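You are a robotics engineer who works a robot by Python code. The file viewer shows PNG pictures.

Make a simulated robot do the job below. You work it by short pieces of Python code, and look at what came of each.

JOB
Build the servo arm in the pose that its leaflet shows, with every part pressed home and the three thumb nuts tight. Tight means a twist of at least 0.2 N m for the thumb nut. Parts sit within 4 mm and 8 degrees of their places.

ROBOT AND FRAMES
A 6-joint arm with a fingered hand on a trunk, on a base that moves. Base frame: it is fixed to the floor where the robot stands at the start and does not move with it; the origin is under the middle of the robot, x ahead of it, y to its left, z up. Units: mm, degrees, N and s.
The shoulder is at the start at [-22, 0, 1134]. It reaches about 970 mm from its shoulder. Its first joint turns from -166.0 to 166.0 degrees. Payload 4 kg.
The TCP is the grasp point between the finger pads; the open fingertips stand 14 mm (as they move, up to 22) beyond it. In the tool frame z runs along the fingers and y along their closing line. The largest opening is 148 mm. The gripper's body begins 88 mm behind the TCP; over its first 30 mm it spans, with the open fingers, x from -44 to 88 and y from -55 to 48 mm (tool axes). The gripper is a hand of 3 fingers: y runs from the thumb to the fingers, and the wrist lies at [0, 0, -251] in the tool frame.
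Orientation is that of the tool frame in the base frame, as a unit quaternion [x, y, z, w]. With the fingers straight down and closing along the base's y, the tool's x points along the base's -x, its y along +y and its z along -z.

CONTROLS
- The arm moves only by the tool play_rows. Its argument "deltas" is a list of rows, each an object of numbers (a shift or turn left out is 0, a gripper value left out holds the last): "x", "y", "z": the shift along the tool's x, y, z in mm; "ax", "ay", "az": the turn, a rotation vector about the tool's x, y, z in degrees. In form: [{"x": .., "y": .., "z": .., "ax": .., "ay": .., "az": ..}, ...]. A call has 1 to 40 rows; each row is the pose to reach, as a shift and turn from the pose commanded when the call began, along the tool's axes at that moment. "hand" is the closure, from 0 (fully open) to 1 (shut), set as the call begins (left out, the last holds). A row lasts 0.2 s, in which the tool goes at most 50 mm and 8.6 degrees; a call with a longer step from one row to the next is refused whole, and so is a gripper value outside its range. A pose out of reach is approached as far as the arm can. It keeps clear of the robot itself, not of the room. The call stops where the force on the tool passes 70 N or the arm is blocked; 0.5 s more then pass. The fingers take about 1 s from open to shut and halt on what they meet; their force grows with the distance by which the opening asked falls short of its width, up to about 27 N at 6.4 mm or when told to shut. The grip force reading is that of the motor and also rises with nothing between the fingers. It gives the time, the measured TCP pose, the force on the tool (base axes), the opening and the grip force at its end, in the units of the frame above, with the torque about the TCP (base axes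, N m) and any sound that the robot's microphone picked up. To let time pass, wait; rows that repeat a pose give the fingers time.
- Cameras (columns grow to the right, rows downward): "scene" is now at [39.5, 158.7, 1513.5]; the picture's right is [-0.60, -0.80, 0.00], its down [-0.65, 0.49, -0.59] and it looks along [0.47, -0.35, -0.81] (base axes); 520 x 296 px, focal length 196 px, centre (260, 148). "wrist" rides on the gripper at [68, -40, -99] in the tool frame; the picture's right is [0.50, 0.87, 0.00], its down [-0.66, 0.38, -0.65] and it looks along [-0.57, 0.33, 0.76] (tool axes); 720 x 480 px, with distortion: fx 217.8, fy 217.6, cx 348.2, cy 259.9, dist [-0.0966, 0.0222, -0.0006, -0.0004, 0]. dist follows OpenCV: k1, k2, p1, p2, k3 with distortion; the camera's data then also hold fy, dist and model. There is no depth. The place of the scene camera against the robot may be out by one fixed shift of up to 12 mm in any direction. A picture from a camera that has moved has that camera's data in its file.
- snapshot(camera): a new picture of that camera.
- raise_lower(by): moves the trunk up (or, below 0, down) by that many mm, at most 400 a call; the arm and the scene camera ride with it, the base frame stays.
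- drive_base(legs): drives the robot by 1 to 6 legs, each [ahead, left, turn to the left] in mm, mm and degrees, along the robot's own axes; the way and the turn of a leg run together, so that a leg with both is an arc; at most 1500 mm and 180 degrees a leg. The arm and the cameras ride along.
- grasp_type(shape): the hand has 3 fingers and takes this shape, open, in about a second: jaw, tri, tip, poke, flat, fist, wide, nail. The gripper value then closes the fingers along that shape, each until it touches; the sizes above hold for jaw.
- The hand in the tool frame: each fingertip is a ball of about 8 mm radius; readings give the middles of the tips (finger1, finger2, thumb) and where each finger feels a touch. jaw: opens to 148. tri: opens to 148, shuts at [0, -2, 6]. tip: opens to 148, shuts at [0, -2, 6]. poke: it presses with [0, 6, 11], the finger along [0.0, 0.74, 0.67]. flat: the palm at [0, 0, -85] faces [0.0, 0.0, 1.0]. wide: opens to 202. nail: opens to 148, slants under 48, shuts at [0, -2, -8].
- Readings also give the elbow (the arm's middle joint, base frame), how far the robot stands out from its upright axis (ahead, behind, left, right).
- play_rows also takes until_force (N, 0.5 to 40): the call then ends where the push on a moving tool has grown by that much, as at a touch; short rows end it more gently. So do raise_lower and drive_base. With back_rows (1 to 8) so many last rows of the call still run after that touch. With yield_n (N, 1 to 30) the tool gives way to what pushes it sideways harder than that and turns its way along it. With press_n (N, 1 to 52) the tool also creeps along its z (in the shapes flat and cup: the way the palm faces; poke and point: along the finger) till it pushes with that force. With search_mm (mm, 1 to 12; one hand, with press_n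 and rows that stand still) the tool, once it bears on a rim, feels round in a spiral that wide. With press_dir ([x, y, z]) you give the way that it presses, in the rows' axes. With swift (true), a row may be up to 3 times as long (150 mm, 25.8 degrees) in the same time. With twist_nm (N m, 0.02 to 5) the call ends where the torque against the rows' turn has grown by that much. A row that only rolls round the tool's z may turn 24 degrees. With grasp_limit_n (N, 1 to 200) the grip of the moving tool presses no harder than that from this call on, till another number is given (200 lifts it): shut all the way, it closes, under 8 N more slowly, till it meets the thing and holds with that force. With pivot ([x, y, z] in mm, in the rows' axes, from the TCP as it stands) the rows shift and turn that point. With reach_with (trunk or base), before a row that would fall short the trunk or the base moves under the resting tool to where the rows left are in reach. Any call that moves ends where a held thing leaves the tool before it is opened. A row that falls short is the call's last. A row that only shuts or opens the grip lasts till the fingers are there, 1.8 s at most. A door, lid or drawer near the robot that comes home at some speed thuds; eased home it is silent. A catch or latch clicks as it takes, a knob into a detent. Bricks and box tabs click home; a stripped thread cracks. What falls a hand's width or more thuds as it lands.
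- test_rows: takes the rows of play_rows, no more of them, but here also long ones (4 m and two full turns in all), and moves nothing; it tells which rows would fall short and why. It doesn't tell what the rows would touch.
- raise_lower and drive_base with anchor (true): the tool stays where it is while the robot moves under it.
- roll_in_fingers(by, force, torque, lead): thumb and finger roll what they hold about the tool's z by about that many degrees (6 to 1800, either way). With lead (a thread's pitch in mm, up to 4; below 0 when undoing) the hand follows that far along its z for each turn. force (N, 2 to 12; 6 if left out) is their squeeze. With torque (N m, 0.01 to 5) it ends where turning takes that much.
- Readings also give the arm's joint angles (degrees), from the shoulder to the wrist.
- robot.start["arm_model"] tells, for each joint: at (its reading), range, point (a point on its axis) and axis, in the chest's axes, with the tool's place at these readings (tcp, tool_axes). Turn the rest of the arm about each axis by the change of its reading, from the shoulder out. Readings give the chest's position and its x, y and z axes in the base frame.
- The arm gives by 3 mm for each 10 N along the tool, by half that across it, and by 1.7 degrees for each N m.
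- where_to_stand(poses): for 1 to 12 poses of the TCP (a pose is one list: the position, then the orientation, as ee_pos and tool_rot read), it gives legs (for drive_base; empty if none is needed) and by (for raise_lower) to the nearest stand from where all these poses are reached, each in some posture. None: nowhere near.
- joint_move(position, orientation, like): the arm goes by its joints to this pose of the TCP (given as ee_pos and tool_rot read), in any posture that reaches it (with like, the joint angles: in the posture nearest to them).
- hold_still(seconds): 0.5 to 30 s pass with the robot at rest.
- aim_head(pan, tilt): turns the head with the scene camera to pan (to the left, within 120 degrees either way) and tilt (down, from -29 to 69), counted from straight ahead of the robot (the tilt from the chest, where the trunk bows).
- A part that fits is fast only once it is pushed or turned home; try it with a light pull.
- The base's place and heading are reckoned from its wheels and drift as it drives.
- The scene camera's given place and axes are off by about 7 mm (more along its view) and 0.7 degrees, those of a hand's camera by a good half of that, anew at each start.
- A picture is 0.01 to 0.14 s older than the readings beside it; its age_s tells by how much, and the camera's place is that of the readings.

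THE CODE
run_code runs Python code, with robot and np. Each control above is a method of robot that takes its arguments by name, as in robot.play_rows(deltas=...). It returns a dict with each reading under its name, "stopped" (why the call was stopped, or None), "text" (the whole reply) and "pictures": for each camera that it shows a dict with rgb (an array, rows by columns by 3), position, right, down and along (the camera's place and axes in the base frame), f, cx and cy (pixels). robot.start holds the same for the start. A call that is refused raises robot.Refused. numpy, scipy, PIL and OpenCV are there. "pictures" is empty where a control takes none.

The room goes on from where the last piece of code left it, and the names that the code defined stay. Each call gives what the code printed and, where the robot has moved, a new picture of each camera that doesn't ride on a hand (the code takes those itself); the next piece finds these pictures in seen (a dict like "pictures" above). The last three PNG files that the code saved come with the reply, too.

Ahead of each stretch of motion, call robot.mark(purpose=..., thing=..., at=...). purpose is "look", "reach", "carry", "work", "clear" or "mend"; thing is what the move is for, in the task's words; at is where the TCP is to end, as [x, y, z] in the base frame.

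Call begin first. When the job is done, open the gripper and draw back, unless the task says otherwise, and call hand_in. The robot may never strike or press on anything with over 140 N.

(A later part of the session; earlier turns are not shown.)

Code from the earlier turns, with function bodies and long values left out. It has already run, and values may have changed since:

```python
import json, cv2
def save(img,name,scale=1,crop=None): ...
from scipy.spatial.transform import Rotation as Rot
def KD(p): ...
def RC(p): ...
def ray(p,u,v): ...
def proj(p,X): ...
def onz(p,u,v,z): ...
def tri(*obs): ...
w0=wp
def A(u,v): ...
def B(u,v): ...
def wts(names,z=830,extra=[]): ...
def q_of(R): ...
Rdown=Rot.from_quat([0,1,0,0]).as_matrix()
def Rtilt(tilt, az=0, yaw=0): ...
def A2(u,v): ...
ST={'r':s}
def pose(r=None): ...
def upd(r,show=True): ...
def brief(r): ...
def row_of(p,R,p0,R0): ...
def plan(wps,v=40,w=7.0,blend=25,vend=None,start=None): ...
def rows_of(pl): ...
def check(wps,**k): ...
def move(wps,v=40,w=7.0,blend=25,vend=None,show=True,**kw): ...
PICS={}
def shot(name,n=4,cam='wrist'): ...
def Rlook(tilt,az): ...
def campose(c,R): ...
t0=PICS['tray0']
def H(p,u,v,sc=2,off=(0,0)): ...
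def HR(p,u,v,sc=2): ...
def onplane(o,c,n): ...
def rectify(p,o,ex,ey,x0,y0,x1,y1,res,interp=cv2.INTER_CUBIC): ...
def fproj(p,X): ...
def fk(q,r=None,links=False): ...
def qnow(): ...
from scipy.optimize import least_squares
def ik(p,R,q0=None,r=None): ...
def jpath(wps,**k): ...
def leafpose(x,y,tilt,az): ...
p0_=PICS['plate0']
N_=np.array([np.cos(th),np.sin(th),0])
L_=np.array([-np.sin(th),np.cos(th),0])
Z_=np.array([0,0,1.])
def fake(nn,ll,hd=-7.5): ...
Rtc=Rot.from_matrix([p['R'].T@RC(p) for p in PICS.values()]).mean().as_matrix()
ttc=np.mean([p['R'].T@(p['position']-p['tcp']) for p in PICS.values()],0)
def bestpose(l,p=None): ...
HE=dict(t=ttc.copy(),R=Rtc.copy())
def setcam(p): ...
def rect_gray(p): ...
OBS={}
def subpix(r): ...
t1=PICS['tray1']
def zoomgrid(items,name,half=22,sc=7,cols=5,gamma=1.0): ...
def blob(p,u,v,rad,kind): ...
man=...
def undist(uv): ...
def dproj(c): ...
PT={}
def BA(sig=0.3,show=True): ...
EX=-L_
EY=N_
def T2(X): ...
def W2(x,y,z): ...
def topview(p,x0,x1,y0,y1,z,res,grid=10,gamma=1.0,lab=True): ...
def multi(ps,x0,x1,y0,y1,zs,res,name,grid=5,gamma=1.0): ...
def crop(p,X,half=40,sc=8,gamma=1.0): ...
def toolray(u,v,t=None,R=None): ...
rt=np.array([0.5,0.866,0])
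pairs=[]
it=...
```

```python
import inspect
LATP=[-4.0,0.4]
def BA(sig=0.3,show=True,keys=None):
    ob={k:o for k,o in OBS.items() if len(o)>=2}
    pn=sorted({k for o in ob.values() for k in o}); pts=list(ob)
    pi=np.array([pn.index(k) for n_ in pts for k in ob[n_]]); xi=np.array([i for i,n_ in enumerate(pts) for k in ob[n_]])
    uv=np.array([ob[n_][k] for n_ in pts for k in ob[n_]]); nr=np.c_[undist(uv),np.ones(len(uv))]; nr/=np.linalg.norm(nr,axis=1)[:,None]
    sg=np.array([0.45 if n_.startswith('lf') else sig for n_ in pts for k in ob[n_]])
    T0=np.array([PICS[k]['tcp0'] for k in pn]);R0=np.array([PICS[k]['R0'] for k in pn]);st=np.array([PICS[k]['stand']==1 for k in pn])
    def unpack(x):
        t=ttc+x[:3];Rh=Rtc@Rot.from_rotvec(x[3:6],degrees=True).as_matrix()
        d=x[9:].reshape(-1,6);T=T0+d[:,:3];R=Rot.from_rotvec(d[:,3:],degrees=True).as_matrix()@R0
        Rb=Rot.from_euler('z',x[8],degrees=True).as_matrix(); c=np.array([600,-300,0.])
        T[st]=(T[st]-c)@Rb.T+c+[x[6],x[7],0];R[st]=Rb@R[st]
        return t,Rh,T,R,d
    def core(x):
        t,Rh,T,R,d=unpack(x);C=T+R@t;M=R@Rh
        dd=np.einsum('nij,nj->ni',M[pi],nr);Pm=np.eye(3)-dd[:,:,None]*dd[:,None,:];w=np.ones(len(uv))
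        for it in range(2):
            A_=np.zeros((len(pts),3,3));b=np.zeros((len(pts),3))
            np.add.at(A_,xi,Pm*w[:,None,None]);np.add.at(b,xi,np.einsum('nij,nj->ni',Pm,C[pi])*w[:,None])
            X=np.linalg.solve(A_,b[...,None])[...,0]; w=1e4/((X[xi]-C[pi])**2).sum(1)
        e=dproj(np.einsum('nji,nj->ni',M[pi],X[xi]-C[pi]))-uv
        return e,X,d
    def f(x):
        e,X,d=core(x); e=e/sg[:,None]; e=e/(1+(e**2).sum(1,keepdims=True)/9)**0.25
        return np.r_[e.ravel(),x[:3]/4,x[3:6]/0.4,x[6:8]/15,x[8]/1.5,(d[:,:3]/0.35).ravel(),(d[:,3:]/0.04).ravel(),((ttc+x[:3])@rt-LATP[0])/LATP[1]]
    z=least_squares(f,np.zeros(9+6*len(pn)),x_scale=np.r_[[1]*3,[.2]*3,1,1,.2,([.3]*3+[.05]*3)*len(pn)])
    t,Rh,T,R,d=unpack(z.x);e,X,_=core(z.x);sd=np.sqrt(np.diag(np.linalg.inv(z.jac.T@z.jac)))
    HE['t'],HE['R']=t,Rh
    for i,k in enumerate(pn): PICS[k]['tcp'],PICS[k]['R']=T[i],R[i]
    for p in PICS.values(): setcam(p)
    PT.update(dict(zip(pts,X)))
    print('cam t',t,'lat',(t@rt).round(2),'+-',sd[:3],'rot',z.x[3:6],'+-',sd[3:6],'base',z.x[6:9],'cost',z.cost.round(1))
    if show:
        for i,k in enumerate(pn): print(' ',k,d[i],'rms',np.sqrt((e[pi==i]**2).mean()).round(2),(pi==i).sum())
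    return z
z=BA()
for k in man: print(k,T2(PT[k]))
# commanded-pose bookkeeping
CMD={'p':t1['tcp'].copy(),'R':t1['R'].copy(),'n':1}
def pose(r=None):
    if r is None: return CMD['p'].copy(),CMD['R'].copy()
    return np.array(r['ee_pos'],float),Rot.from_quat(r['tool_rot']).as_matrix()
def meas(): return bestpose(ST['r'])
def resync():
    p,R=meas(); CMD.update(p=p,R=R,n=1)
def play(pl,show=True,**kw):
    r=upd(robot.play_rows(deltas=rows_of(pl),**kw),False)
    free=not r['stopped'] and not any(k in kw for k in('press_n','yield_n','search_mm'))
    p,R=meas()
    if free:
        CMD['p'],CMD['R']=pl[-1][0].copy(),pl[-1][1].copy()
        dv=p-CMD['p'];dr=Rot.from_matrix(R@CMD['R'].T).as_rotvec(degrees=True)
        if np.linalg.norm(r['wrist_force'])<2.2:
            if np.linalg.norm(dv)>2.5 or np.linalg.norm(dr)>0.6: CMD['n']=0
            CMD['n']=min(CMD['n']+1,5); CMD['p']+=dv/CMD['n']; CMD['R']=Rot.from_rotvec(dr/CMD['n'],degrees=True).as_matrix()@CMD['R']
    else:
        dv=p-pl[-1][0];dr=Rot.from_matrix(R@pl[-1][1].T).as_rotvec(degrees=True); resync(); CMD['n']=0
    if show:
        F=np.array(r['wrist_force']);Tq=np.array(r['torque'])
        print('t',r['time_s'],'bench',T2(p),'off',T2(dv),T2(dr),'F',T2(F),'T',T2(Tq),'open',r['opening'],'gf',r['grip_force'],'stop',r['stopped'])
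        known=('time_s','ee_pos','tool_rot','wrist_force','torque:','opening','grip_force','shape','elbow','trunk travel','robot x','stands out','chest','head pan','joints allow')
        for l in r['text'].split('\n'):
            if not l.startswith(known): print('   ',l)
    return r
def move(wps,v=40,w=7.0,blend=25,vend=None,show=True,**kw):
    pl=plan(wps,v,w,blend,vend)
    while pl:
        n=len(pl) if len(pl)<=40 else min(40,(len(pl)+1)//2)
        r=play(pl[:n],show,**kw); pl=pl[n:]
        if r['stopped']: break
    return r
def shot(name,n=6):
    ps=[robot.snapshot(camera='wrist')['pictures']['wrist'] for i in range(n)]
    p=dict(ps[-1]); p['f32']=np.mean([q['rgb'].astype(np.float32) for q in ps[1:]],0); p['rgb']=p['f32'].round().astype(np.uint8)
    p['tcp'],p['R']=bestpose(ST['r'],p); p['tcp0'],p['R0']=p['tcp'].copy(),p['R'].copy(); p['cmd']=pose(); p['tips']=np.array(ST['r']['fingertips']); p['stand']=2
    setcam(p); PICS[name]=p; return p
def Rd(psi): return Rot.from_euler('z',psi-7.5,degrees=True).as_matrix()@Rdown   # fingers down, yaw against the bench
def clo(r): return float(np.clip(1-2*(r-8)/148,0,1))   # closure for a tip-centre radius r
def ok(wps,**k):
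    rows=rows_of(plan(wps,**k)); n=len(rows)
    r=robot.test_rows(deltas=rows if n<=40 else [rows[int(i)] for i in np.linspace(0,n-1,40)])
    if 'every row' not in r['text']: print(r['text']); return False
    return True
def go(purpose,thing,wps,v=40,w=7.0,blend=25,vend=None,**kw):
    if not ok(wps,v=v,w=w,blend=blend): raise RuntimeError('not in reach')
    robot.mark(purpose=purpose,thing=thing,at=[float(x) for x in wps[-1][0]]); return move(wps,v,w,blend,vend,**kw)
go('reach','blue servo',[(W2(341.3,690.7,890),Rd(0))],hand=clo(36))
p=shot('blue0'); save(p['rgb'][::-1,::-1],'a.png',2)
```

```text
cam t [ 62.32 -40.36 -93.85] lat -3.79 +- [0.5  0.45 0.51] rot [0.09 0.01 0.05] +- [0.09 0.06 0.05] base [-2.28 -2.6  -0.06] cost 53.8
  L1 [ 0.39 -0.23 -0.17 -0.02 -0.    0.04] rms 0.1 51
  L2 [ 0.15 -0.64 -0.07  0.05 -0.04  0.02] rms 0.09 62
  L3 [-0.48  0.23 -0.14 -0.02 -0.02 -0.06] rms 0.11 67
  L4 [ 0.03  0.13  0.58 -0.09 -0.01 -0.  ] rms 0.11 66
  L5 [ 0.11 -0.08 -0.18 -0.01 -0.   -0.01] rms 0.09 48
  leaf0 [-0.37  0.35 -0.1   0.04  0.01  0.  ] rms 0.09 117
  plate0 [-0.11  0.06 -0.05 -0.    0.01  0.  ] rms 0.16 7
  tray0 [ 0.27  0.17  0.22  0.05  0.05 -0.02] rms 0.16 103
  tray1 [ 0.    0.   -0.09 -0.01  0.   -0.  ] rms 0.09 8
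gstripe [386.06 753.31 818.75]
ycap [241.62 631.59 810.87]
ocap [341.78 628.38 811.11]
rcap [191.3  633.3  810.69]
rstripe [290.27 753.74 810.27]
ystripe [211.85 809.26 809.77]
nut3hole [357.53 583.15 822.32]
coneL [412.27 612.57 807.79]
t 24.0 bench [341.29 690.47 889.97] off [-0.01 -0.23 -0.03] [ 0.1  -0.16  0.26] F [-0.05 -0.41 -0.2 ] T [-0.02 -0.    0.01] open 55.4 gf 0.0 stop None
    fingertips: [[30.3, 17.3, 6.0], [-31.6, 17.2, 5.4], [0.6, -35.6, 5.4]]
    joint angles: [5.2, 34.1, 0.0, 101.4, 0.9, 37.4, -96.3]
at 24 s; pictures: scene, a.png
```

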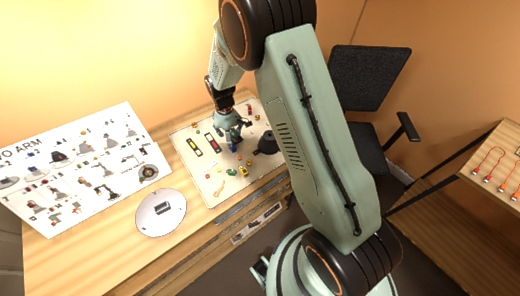

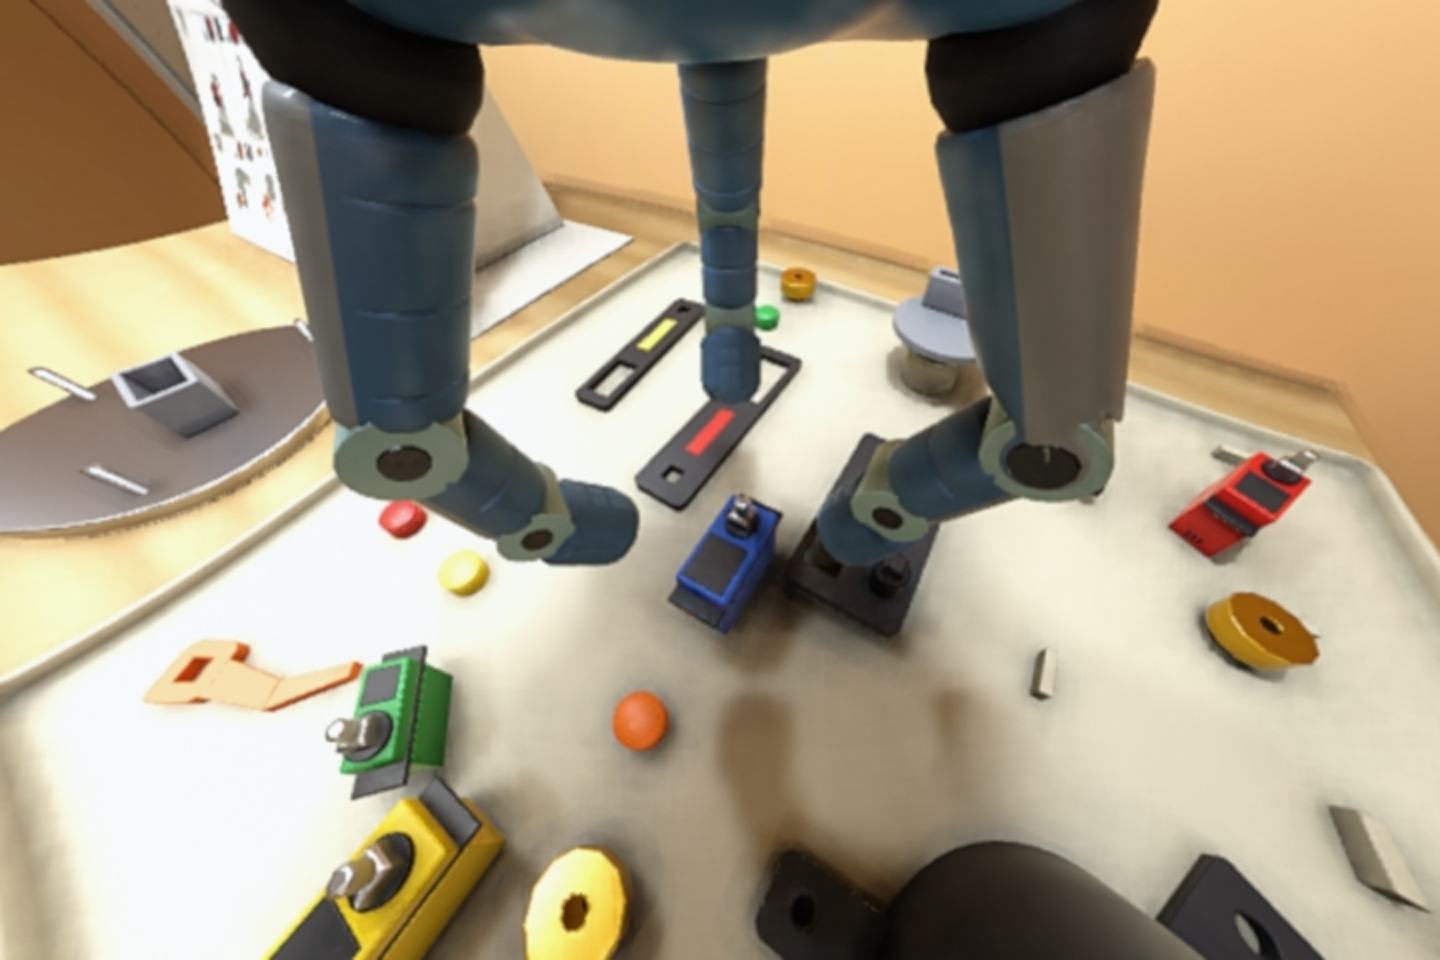

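```python
KIND={k:v[0] for k,v in man.items()}
def addobs(name,items,show='a.png'):
    p=PICS[name];it=[]
    for nm,rad,*uv in items:
        pr=fproj(p,PT[nm])[0] if not uv else np.array(uv,float)
        b=blob(p,*pr,rad,KIND[nm]);b=blob(p,*b,rad,KIND[nm]);OBS.setdefault(nm,{})[name]=b; it.append((nm,p,*b)); print(nm,'pred-seen',pr-b)
    if show: zoomgrid(it,show,half=20,sc=5,cols=7)
addobs('blue0',[('ycap',17),('ocap',20),('rcap',15),('rstripe',17),('ystripe',13),('nut3hole',13)])
z=BA()
for k in man: print(k,T2(PT[k]))
b0=PICS['blue0']
multi([b0,t1,t0,p0_],318,366,655,725,[841,832],8,'b.png')
```

```text
ycap pred-seen [0.46 1.49]
ocap pred-seen [-1.01 -0.11]
rcap pred-seen [-0.53  1.1 ]
rstripe pred-seen [-1.13 -0.2 ]
ystripe pred-seen [-1.28 -0.33]
nut3hole pred-seen [-1.3   0.82]
cam t [ 62.34 -40.5  -93.7 ] lat -3.9 +- [0.44 0.4  0.5 ] rot [0.08 0.02 0.06] +- [0.08 0.05 0.05] base [-3.06 -1.91  0.07] cost 65.6
  L1 [ 0.38 -0.22 -0.15 -0.02 -0.    0.04] rms 0.1 51
  L2 [ 0.15 -0.64 -0.08  0.06 -0.04  0.02] rms 0.09 62
  L3 [-0.51  0.25 -0.13 -0.02 -0.02 -0.06] rms 0.11 67
  L4 [ 0.03  0.16  0.59 -0.1  -0.01 -0.  ] rms 0.11 66
  L5 [ 0.13 -0.08 -0.19 -0.01 -0.   -0.01] rms 0.09 48
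  blue0 [ 0.15 -0.2   0.06  0.01  0.01 -0.02] rms 0.22 6
  leaf0 [-0.4   0.34 -0.08  0.04  0.01  0.  ] rms 0.09 117
  plate0 [-0.04  0.12 -0.14  0.    0.01  0.  ] rms 0.17 7
  tray0 [ 0.26  0.06  0.27  0.04  0.05 -0.02] rms 0.16 103
  tray1 [-0.14  0.2  -0.15 -0.01 -0.    0.02] rms 0.29 8
gstripe [385.82 753.26 817.92]
ycap [241.54 631.17 809.24]
ocap [341.41 628.1  810.6 ]
rcap [190.63 632.65 809.35]
rstripe [289.63 753.45 810.1 ]
ystripe [211.07 808.73 809.86]
nut3hole [357.34 582.63 821.81]
coneL [412.18 612.24 807.17]
at 24 s; pictures: a.png, b.png
```

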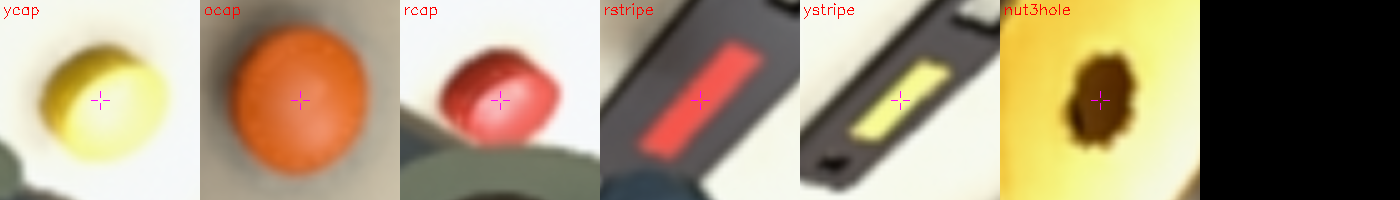

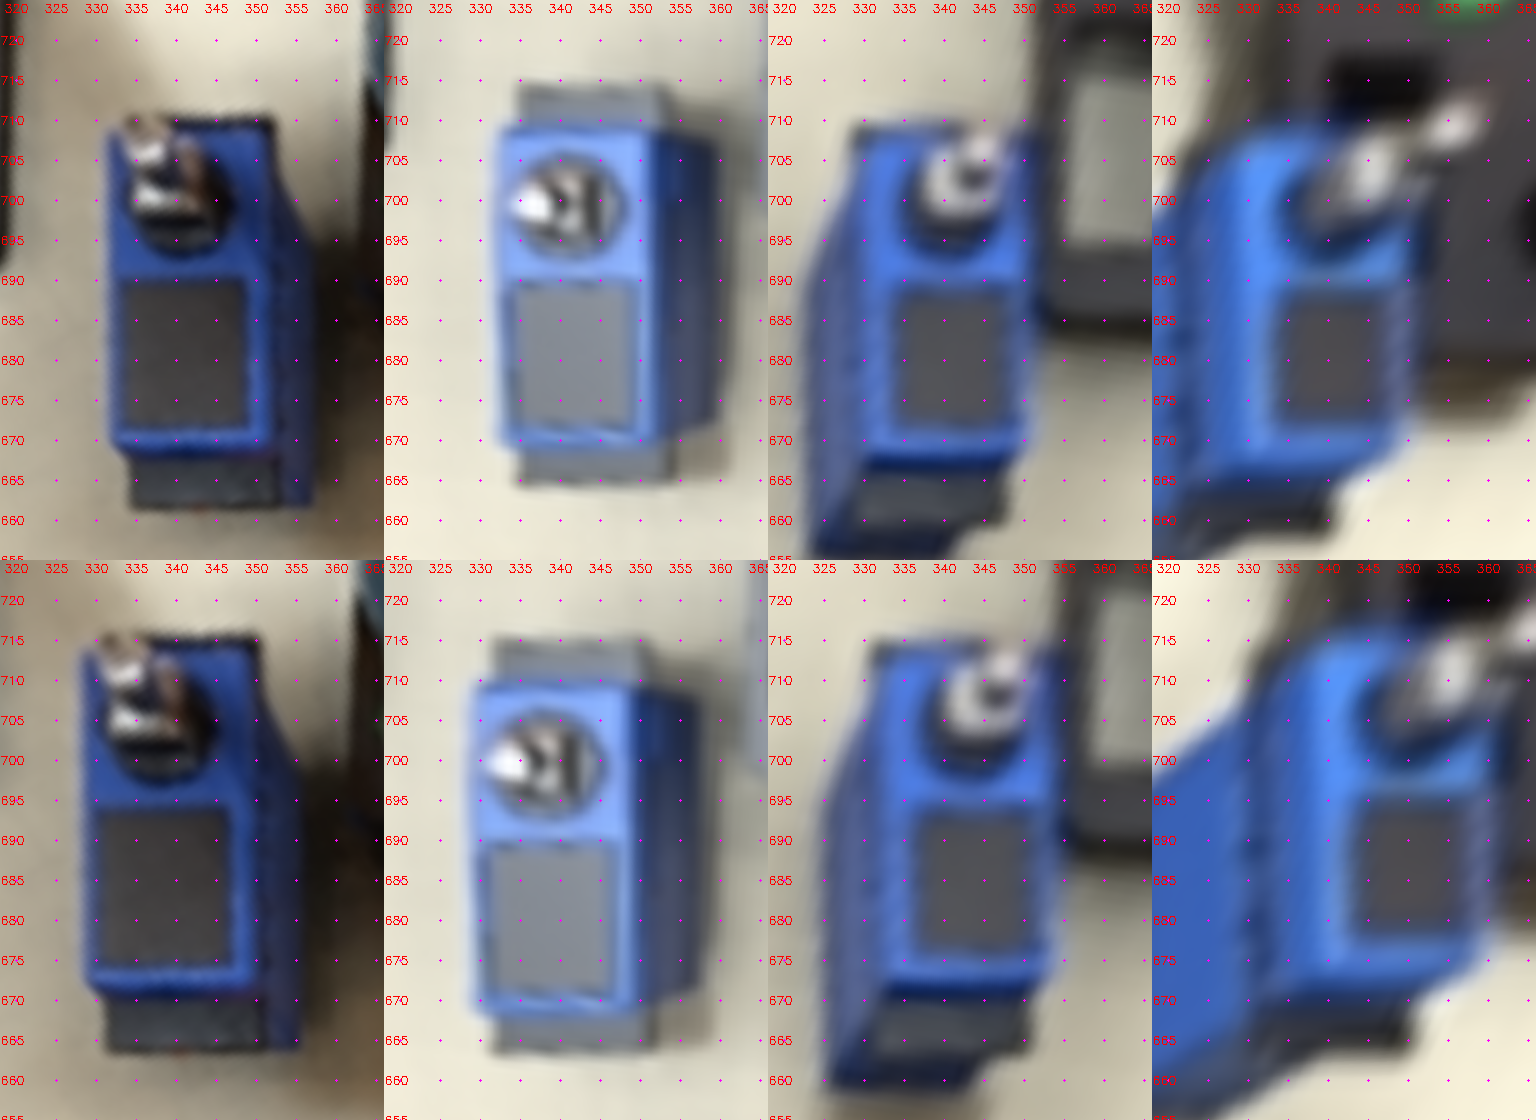

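```python
Rg=Rd(0.7); Cb=W2(341.3,689.6,840)
Pg=Cb+Rg@np.array([0,5.8,-2.4])
go('reach','blue servo',[(Pg+[0,0,18],Rg),(Pg,Rg)],v=20,blend=8,vend=5,hand=clo(31))
p=shot('blue1')
def grip(c=1.0,lim=None,n=1,**kw):
    if lim: kw['grasp_limit_n']=lim
    return play([pose()]*n,hand=c,**kw)
save(p['rgb'][::-1,::-1],'a.png',4,(230,130,510,330))
```

```text
t 25.4 bench [335.97 690.65 842.89] off [0.47 1.12 0.49] [ 0.03 -0.01 -0.03] F [ 0.34 -0.26  0.6 ] T [-0.01 -0.01 -0.02] open 45.0 gf 0.1 stop None
    fingertips: [[26.1, 15.3, 5.5], [-26.7, 14.5, 6.5], [0.6, -29.7, 5.9]]
    joint angles: [4.5, 39.4, 0.0, 101.1, 1.0, 32.4, -96.2]
at 25 s; pictures: scene, a.png
```

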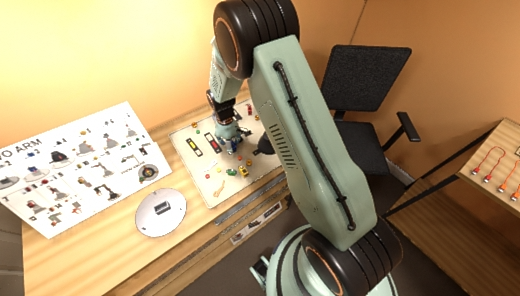

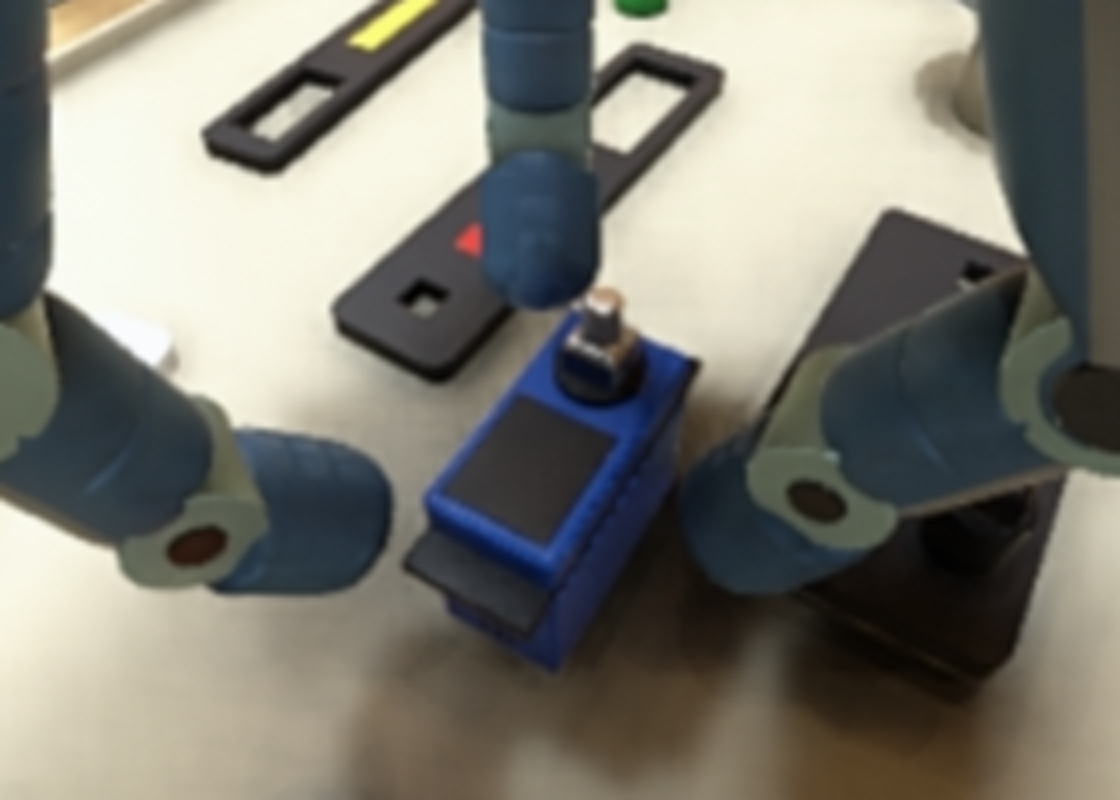

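```python
from scipy.ndimage import map_coordinates
def seg(a,b,n=8,trim=0.12):
    a=np.array(a,float);b=np.array(b,float);t=np.linspace(trim,1-trim,n); return a+np.outer(t,b-a)
def rect(x0,x1,y0,y1,z,n=8,trim=0.12,sides='abcd'):
    c=[(x0,y0,z),(x1,y0,z),(x1,y1,z),(x0,y1,z)]
    return [seg(c[i],c[(i+1)%4],n,trim) for i in range(4) if 'abcd'[i] in sides]
def circ(x,y,z,r,a0=0,a1=360,n=24):
    a=np.radians(np.linspace(a0,a1,n)); return np.c_[x+r*np.cos(a),y+r*np.sin(a),np.full(n,float(z))]
def boxw(x0,x1,y0,y1,z0,z1):
    return rect(x0,x1,y0,y1,z0,2,0)+rect(x0,x1,y0,y1,z1,2,0)+[np.array([(x,y,z0),(x,y,z1)],float) for x in(x0,x1) for y in(y0,y1)]
RB=np.stack([EX,EY,Z_],1)
def Rz(a): return Rot.from_euler('z',a,degrees=True).as_matrix()
def place(L,o,R): return [l@R.T+o for l in L]
def onb(L,x,y,z,yaw): return place(L,W2(x,y,z),RB@Rz(yaw))
def efit(fn,x0,sd,search=(3,2,1.5),sig=0.35,thr=6,verbose=True):
    """fn(x)-> list of (picture, polylines); refine x on image edges"""
    x0=np.array(x0,float);sd=np.array(sd,float);x=x0.copy()
    for sr in search:
        tg=[]
        for p,L in fn(x):
            im=p.get('sq'); 
            if im is None: im=p['sq']=np.sqrt(p['f32'])*16
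            for l in L:
                uv=fproj(p,l);t=np.gradient(uv,axis=0);t/=np.linalg.norm(t,axis=1)[:,None]+1e-9;nn=np.c_[-t[:,1],t[:,0]]
                ss=np.arange(-sr-.5,sr+.51,0.25)
                pr=np.mean([np.stack([map_coordinates(im[...,c],[(uv+k*t)[:,1,None]+nn[:,1,None]*ss,(uv+k*t)[:,0,None]+nn[:,0,None]*ss],order=1,mode='nearest') for c in range(3)],-1) for k in(-.6,0,.6)],0)
                g=np.linalg.norm(pr[:,4:]-pr[:,:-4],axis=-1);s2=ss[2:-2];j=g.argmax(1);gm=g.max(1)
                wv=np.clip(g-0.7*gm[:,None],0,None)*(np.abs(s2-s2[j][:,None])<1.3); off=(wv*s2).sum(1)/(wv.sum(1)+1e-9)
                good=(j>0)&(j<len(s2)-1)&(gm>thr)&(uv[:,0]>2)&(uv[:,0]<717)&(uv[:,1]>2)&(uv[:,1]<477)
                tg.append((uv+nn*off[:,None],nn,good*1.0))
        def f(y):
            out=[];i=0
            for p,L in fn(y):
                for l in L:
                    q,nn,gd=tg[i];i+=1;e=((fproj(p,l)-q)*nn).sum(1)*gd/sig; out.append(e/(1+e*e/2)**0.35)
            return np.r_[np.concatenate(out),(y-x0)/sd]
        z=least_squares(f,x,x_scale=np.minimum(sd,1));x=z.x
    if verbose:
        n_=sum(t[2].sum() for t in tg); print('fit',x,'+-',np.sqrt(np.diag(np.linalg.inv(z.jac.T@z.jac))),'n',int(n_),'/',sum(len(t[2]) for t in tg),'rms px',(np.sqrt((z.fun[:-len(x)]**2).sum()/max(n_,1))*sig).round(2))
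    return x
def over(p,L,X=None,half=45,sc=7,gamma=1.0,L2=(),tips=False):
    if X is None: X=np.vstack(L).mean(0)
    t,M=crop(p,X,half,sc,gamma)
    if tips:
        L2=list(L2)
        for c in p['tips']:
            c=p['tcp']+p['R']@c;d=c-p['position'];a=np.cross(d,[0.3,0.5,1]);a/=np.linalg.norm(a);b=np.cross(d,a);b/=np.linalg.norm(b);an=np.linspace(0,2*np.pi,30)
            L2.append(c+8*(np.outer(np.cos(an),a)+np.outer(np.sin(an),b)))
    for LL,col in((L,(0,255,0)),(L2,(255,0,255))):
        for l in LL:
            q=fproj(p,l)@M[:,:2].T+M[:,2]; cv2.polylines(t,[(q*16).round().astype(np.int32)],False,col,1,cv2.LINE_AA,4)
    return t
def hs(*ims,name='a.png'):
    h=max(i.shape[0] for i in ims); save(np.hstack([np.pad(i,((0,h-i.shape[0]),(0,0),(0,0))) for i in ims]),name)
b1=PICS['blue1']
# servo frame: origin middle of top face, +y towards the shaft
def fn(x): 
    L=onb(rect(-x[4],x[4],-x[5],x[6],0),*x[:4]); return [(p,L) for p in (b0,b1,t1,t0)]
x=efit(fn,[341.3,689.6,840.5,0.7,8,18.3,0.5],[2,2,2,3,1,0.01,1])
def servoL(Lh=20,Wh=10,Hh=36,fl=26,fz=8,sh=10):
    return boxw(-Wh,Wh,-Lh,Lh,-Hh,0)+rect(-Wh,Wh,-fl,fl,-fz,2,0)+[circ(0,sh,1,7),circ(0,sh,17,2.5)]+rect(-4,4,sh-4,sh+4,9,2,0)
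Lw=onb(servoL(),*x[:4])
hs(over(b1,Lw,tips=True,half=55),over(b0,Lw,half=55))
```

```text
fit [341.09 687.37 842.04  -0.07   8.37  18.3    2.78] +- [0.09 0.08 0.16 0.4  0.05 0.01 0.09] n 117 / 128 rms px 0.35
at 25 s; pictures: a.png
```

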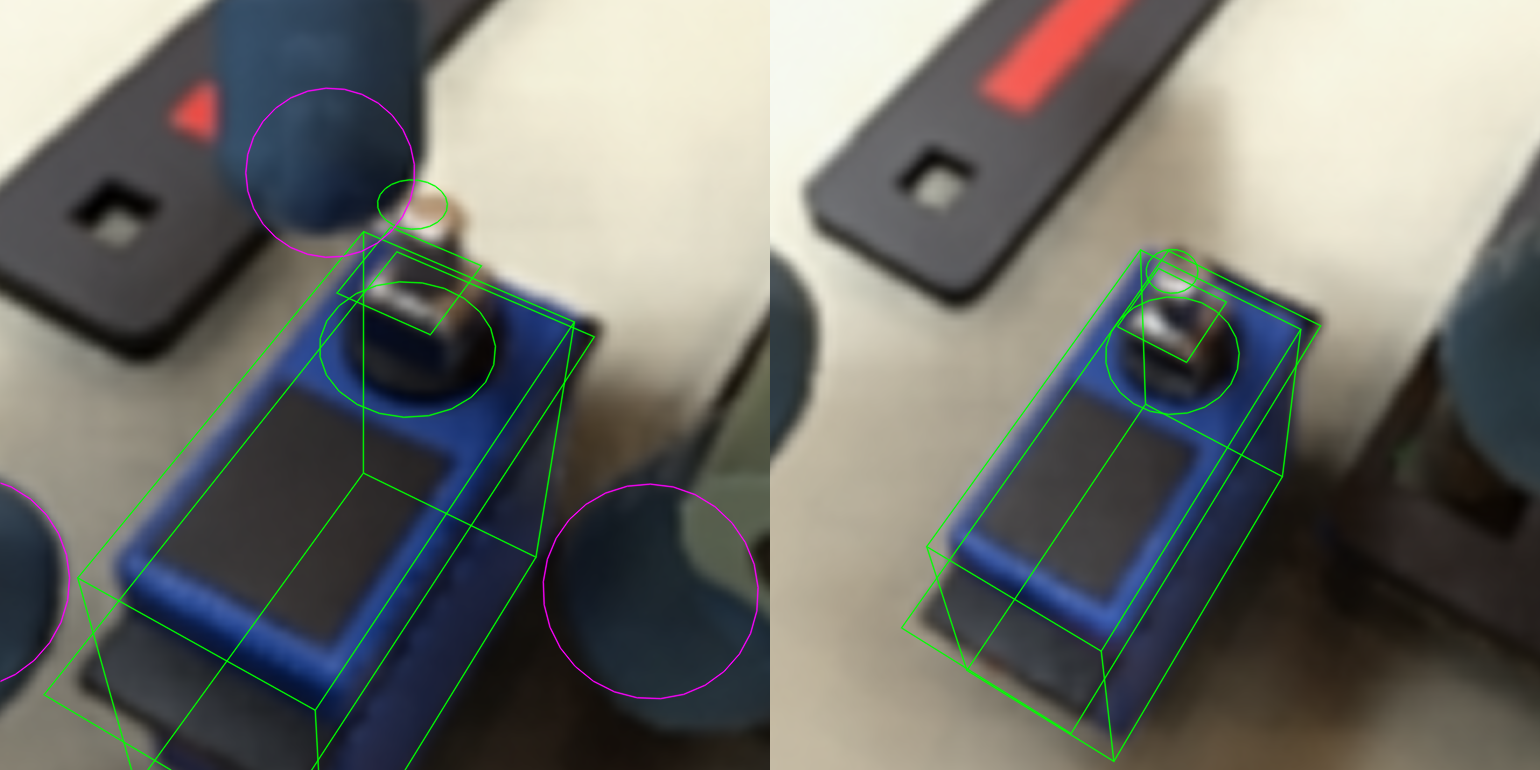

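```python
def chanpic(p,kind):
    key='ch_'+kind
    if key not in p:
        f=p['f32']+4;S=f.sum(2);R_,G_,B_=[f[...,i]/S for i in range(3)]
        c={'b':B_-R_,'r':R_-G_,'g':G_-R_,'y':G_-B_,'o':R_-B_}[kind]
        raw={'b':f[...,2]-f[...,0],'r':f[...,0]-f[...,1],'g':f[...,1]-f[...,0],'y':f[...,1]-f[...,2],'o':f[...,0]-f[...,2]}[kind]
        p[key]=np.repeat(raw[...,None],3,2).astype(np.float32)
    q=dict(p);q['sq']=p[key];return q
def fn(x):
    out=[]
    for i,p in enumerate((b0,b1,t1,t0)):
        out.append((chanpic(p,'b'),[l+x[6+3*i:9+3*i] for l in onb(rect(-x[4],x[4],-x[5],x[5],0),*x[:4])]))
    return out
x=efit(fn,[341.3,680.6,841,0.7,8,9.3]+[0]*12,[2,2,2,3,1,1]+[0.35]*12,search=(2,1.5,1.2))
for i,p in enumerate((b0,b1)): print('label in tool',p['R'].T@(W2(*x[:3])+x[6+3*i:9+3*i]-p['tcp']))
c=W2(*x[:3])+RB@Rz(x[3])@[0,9,-0.3]
hs(*[over(p,place(servoL(),c+x[6+3*i:9+3*i],RB@Rz(x[3])),tips=True,half=55) for i,p in enumerate((b0,b1))])
```

```text
fit [341.69 680.49 842.02   0.32   7.55   9.19  -0.07   0.15   0.06   0.09  -0.35   0.53   0.2   -0.2   -0.26  -0.22   0.39  -0.3 ] +- [0.21 0.24 0.49 0.37 0.05 0.05 0.21 0.2  0.32 0.23 0.21 0.3  0.25 0.23 0.34 0.23 0.3  0.33] n 119 / 128 rms px 0.2
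label in tool [10.37 -0.01 48.08]
label in tool [10.34 -5.57 -0.01]
at 25 s; pictures: a.png
```

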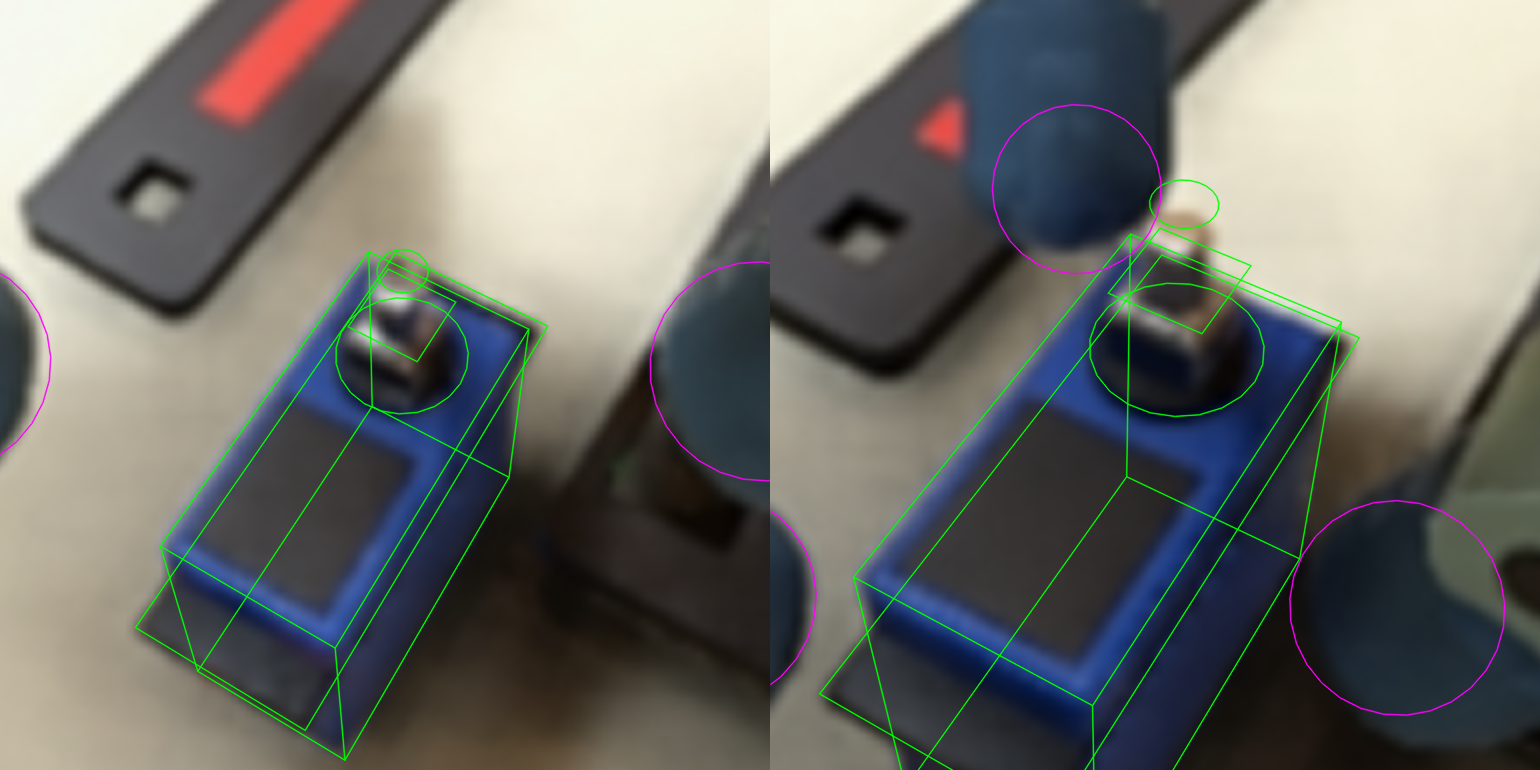

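```python
p_,R_=pose()
play([(p_+R_@[1.2,0.2,-1.5],R_)],show=False)
r=grip(1.0,lim=18)
p=shot('blue2')
hs(over(p,[],X=p['tcp'],tips=True,half=70,sc=6))
```

```text
t 27.5 bench [335.29 688.47 842.68] off [-0.13 -0.21 -1.2 ] [-0.04 -0.01 -0.05] F [-0.36  0.46  0.2 ] T [-0.03  0.02  0.02] open 23.4 gf 18.2 stop None
    mean force: [0.01, -0.17, 0.16]
    fingertips: [[7.3, 10.3, 1.9], [-5.6, 9.7, 1.7], [0.1, -20.7, 6.1]]
    touch: [[6.3, 4.8, 4.7], [-6.4, 4.6, 5.2], [0.6, -15.5, 5.2]]
    joint angles: [4.6, 39.2, 0.0, 101.5, 1.0, 32.3, -96.2]
at 28 s; pictures: scene, a.png
```

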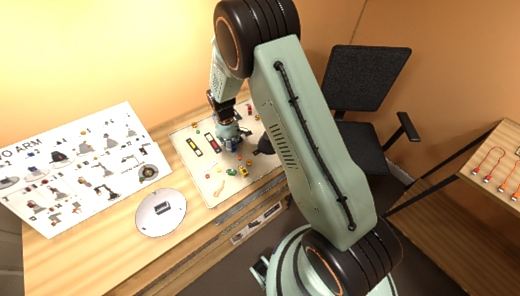

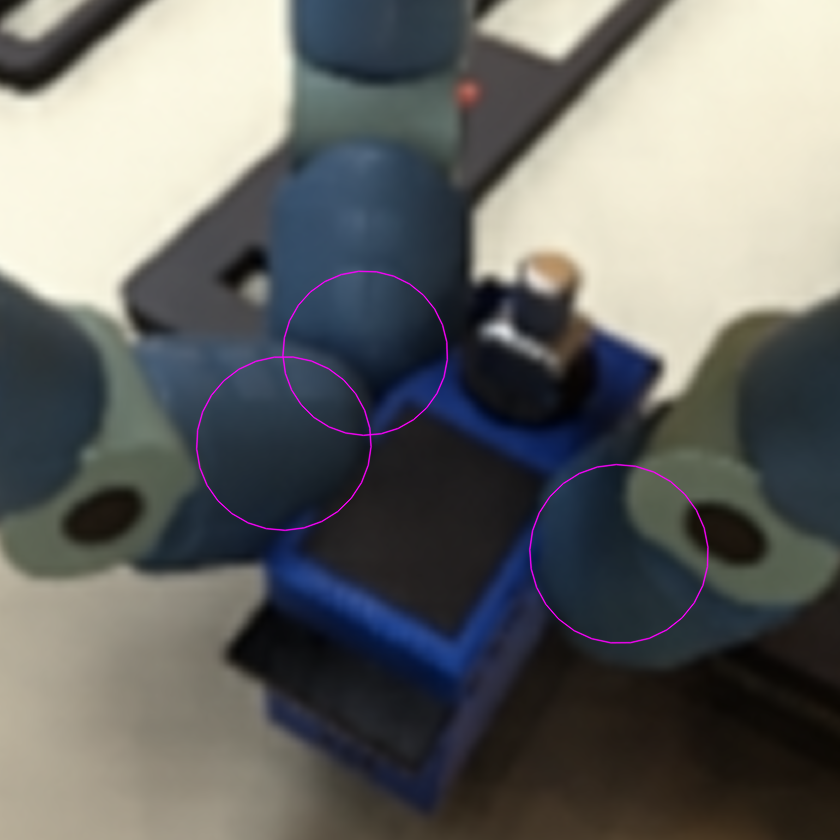

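```python
b2=PICS['blue2']
save(np.vstack([np.hstack([topview(p,-100,90,520,720,z,2.6,10) for p in (b0,p0_,t0)]) for z in (810,835)]),'a.png')
```

```text
at 28 s; pictures: a.png
```

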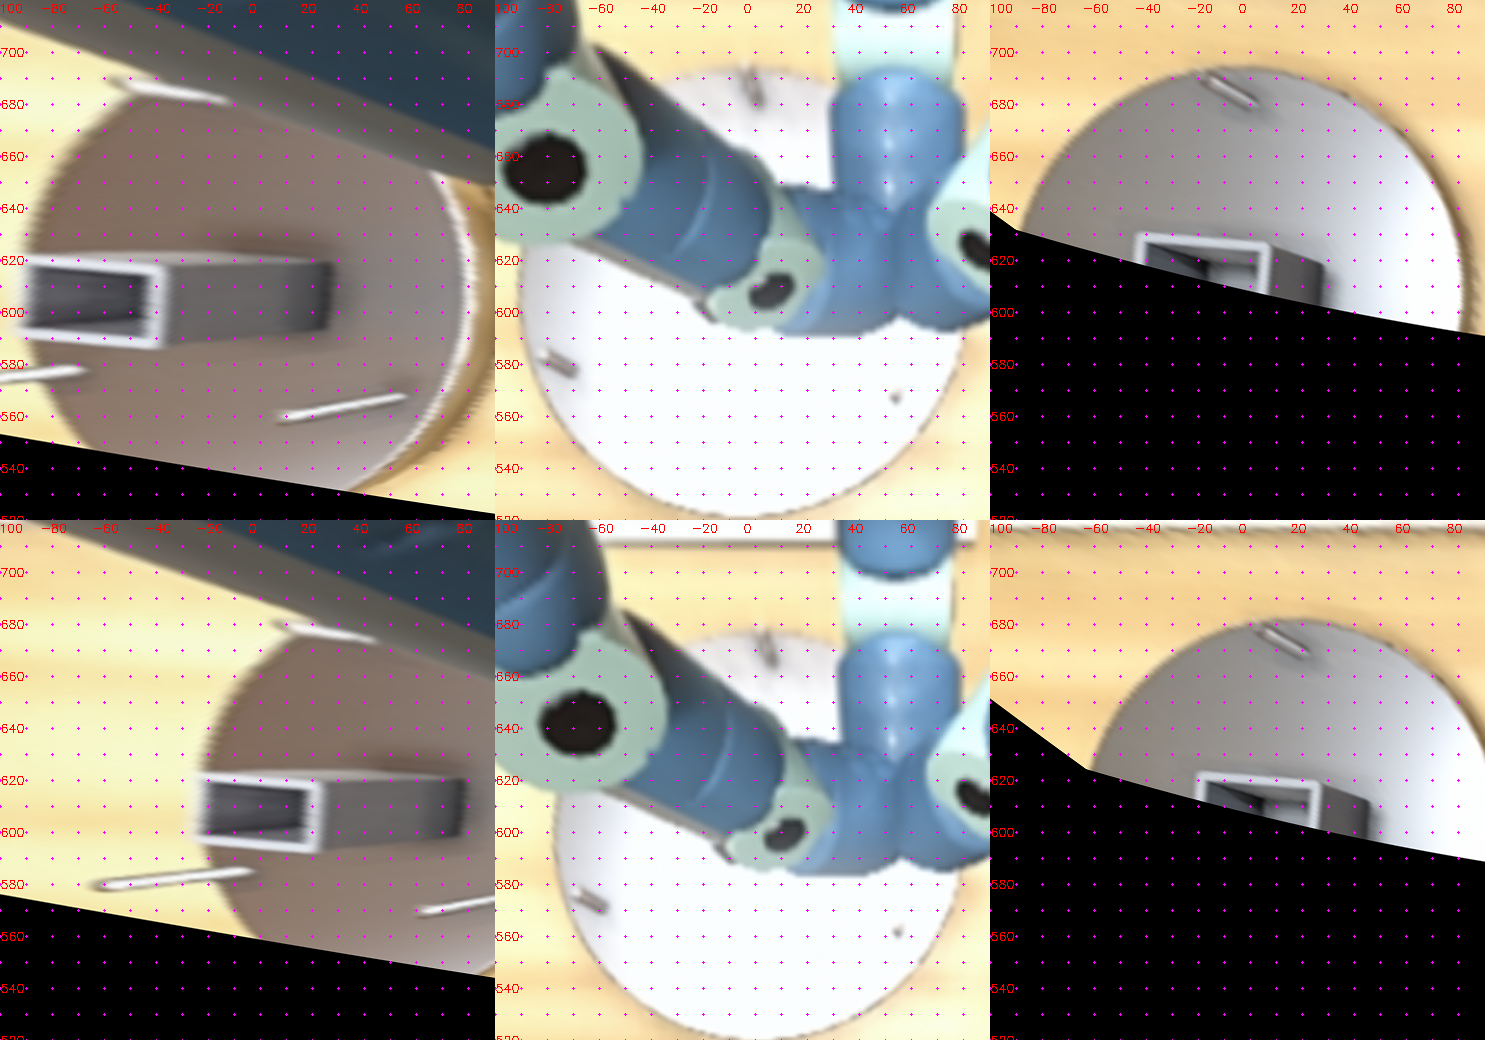

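```python
p_,R_=pose()
Rp=Rd(85.7); Ph=W2(5.5,607,895)+Rp@np.array([0,5.5,0])
go('carry','blue servo',[(p_+[0,0,55],R_),(W2(200,660,915),Rd(35)),(Ph+[0,0,12],Rp),(Ph,Rp)],v=40,w=8,blend=25,vend=8)
p=shot('blue3'); save(p['rgb'][::-1,::-1],'a.png',2)
save(np.hstack([topview(p,-100,90,520,720,z,4,10) for z in (810,837)]),'b.png')
```

```text
t 30.7 bench [  4.62 601.6  894.4 ] off [-0.47  0.08 -0.6 ] [ 0.12  0.01 -0.06] F [-0.01  0.1  -1.9 ] T [-0.03  0.02  0.02] open 23.3 gf 17.9 stop None
    fingertips: [[7.0, 9.7, 2.0], [-5.6, 9.7, 1.7], [0.1, -20.7, 6.1]]
    touch: [[6.0, 5.3, 4.6], [-5.5, 4.8, 6.9], [-0.7, -15.7, 5.2]]
    joint angles: [-34.7, 34.5, 0.0, 102.0, -6.6, 37.8, -136.1]
at 31 s; pictures: scene, a.png, b.png
```

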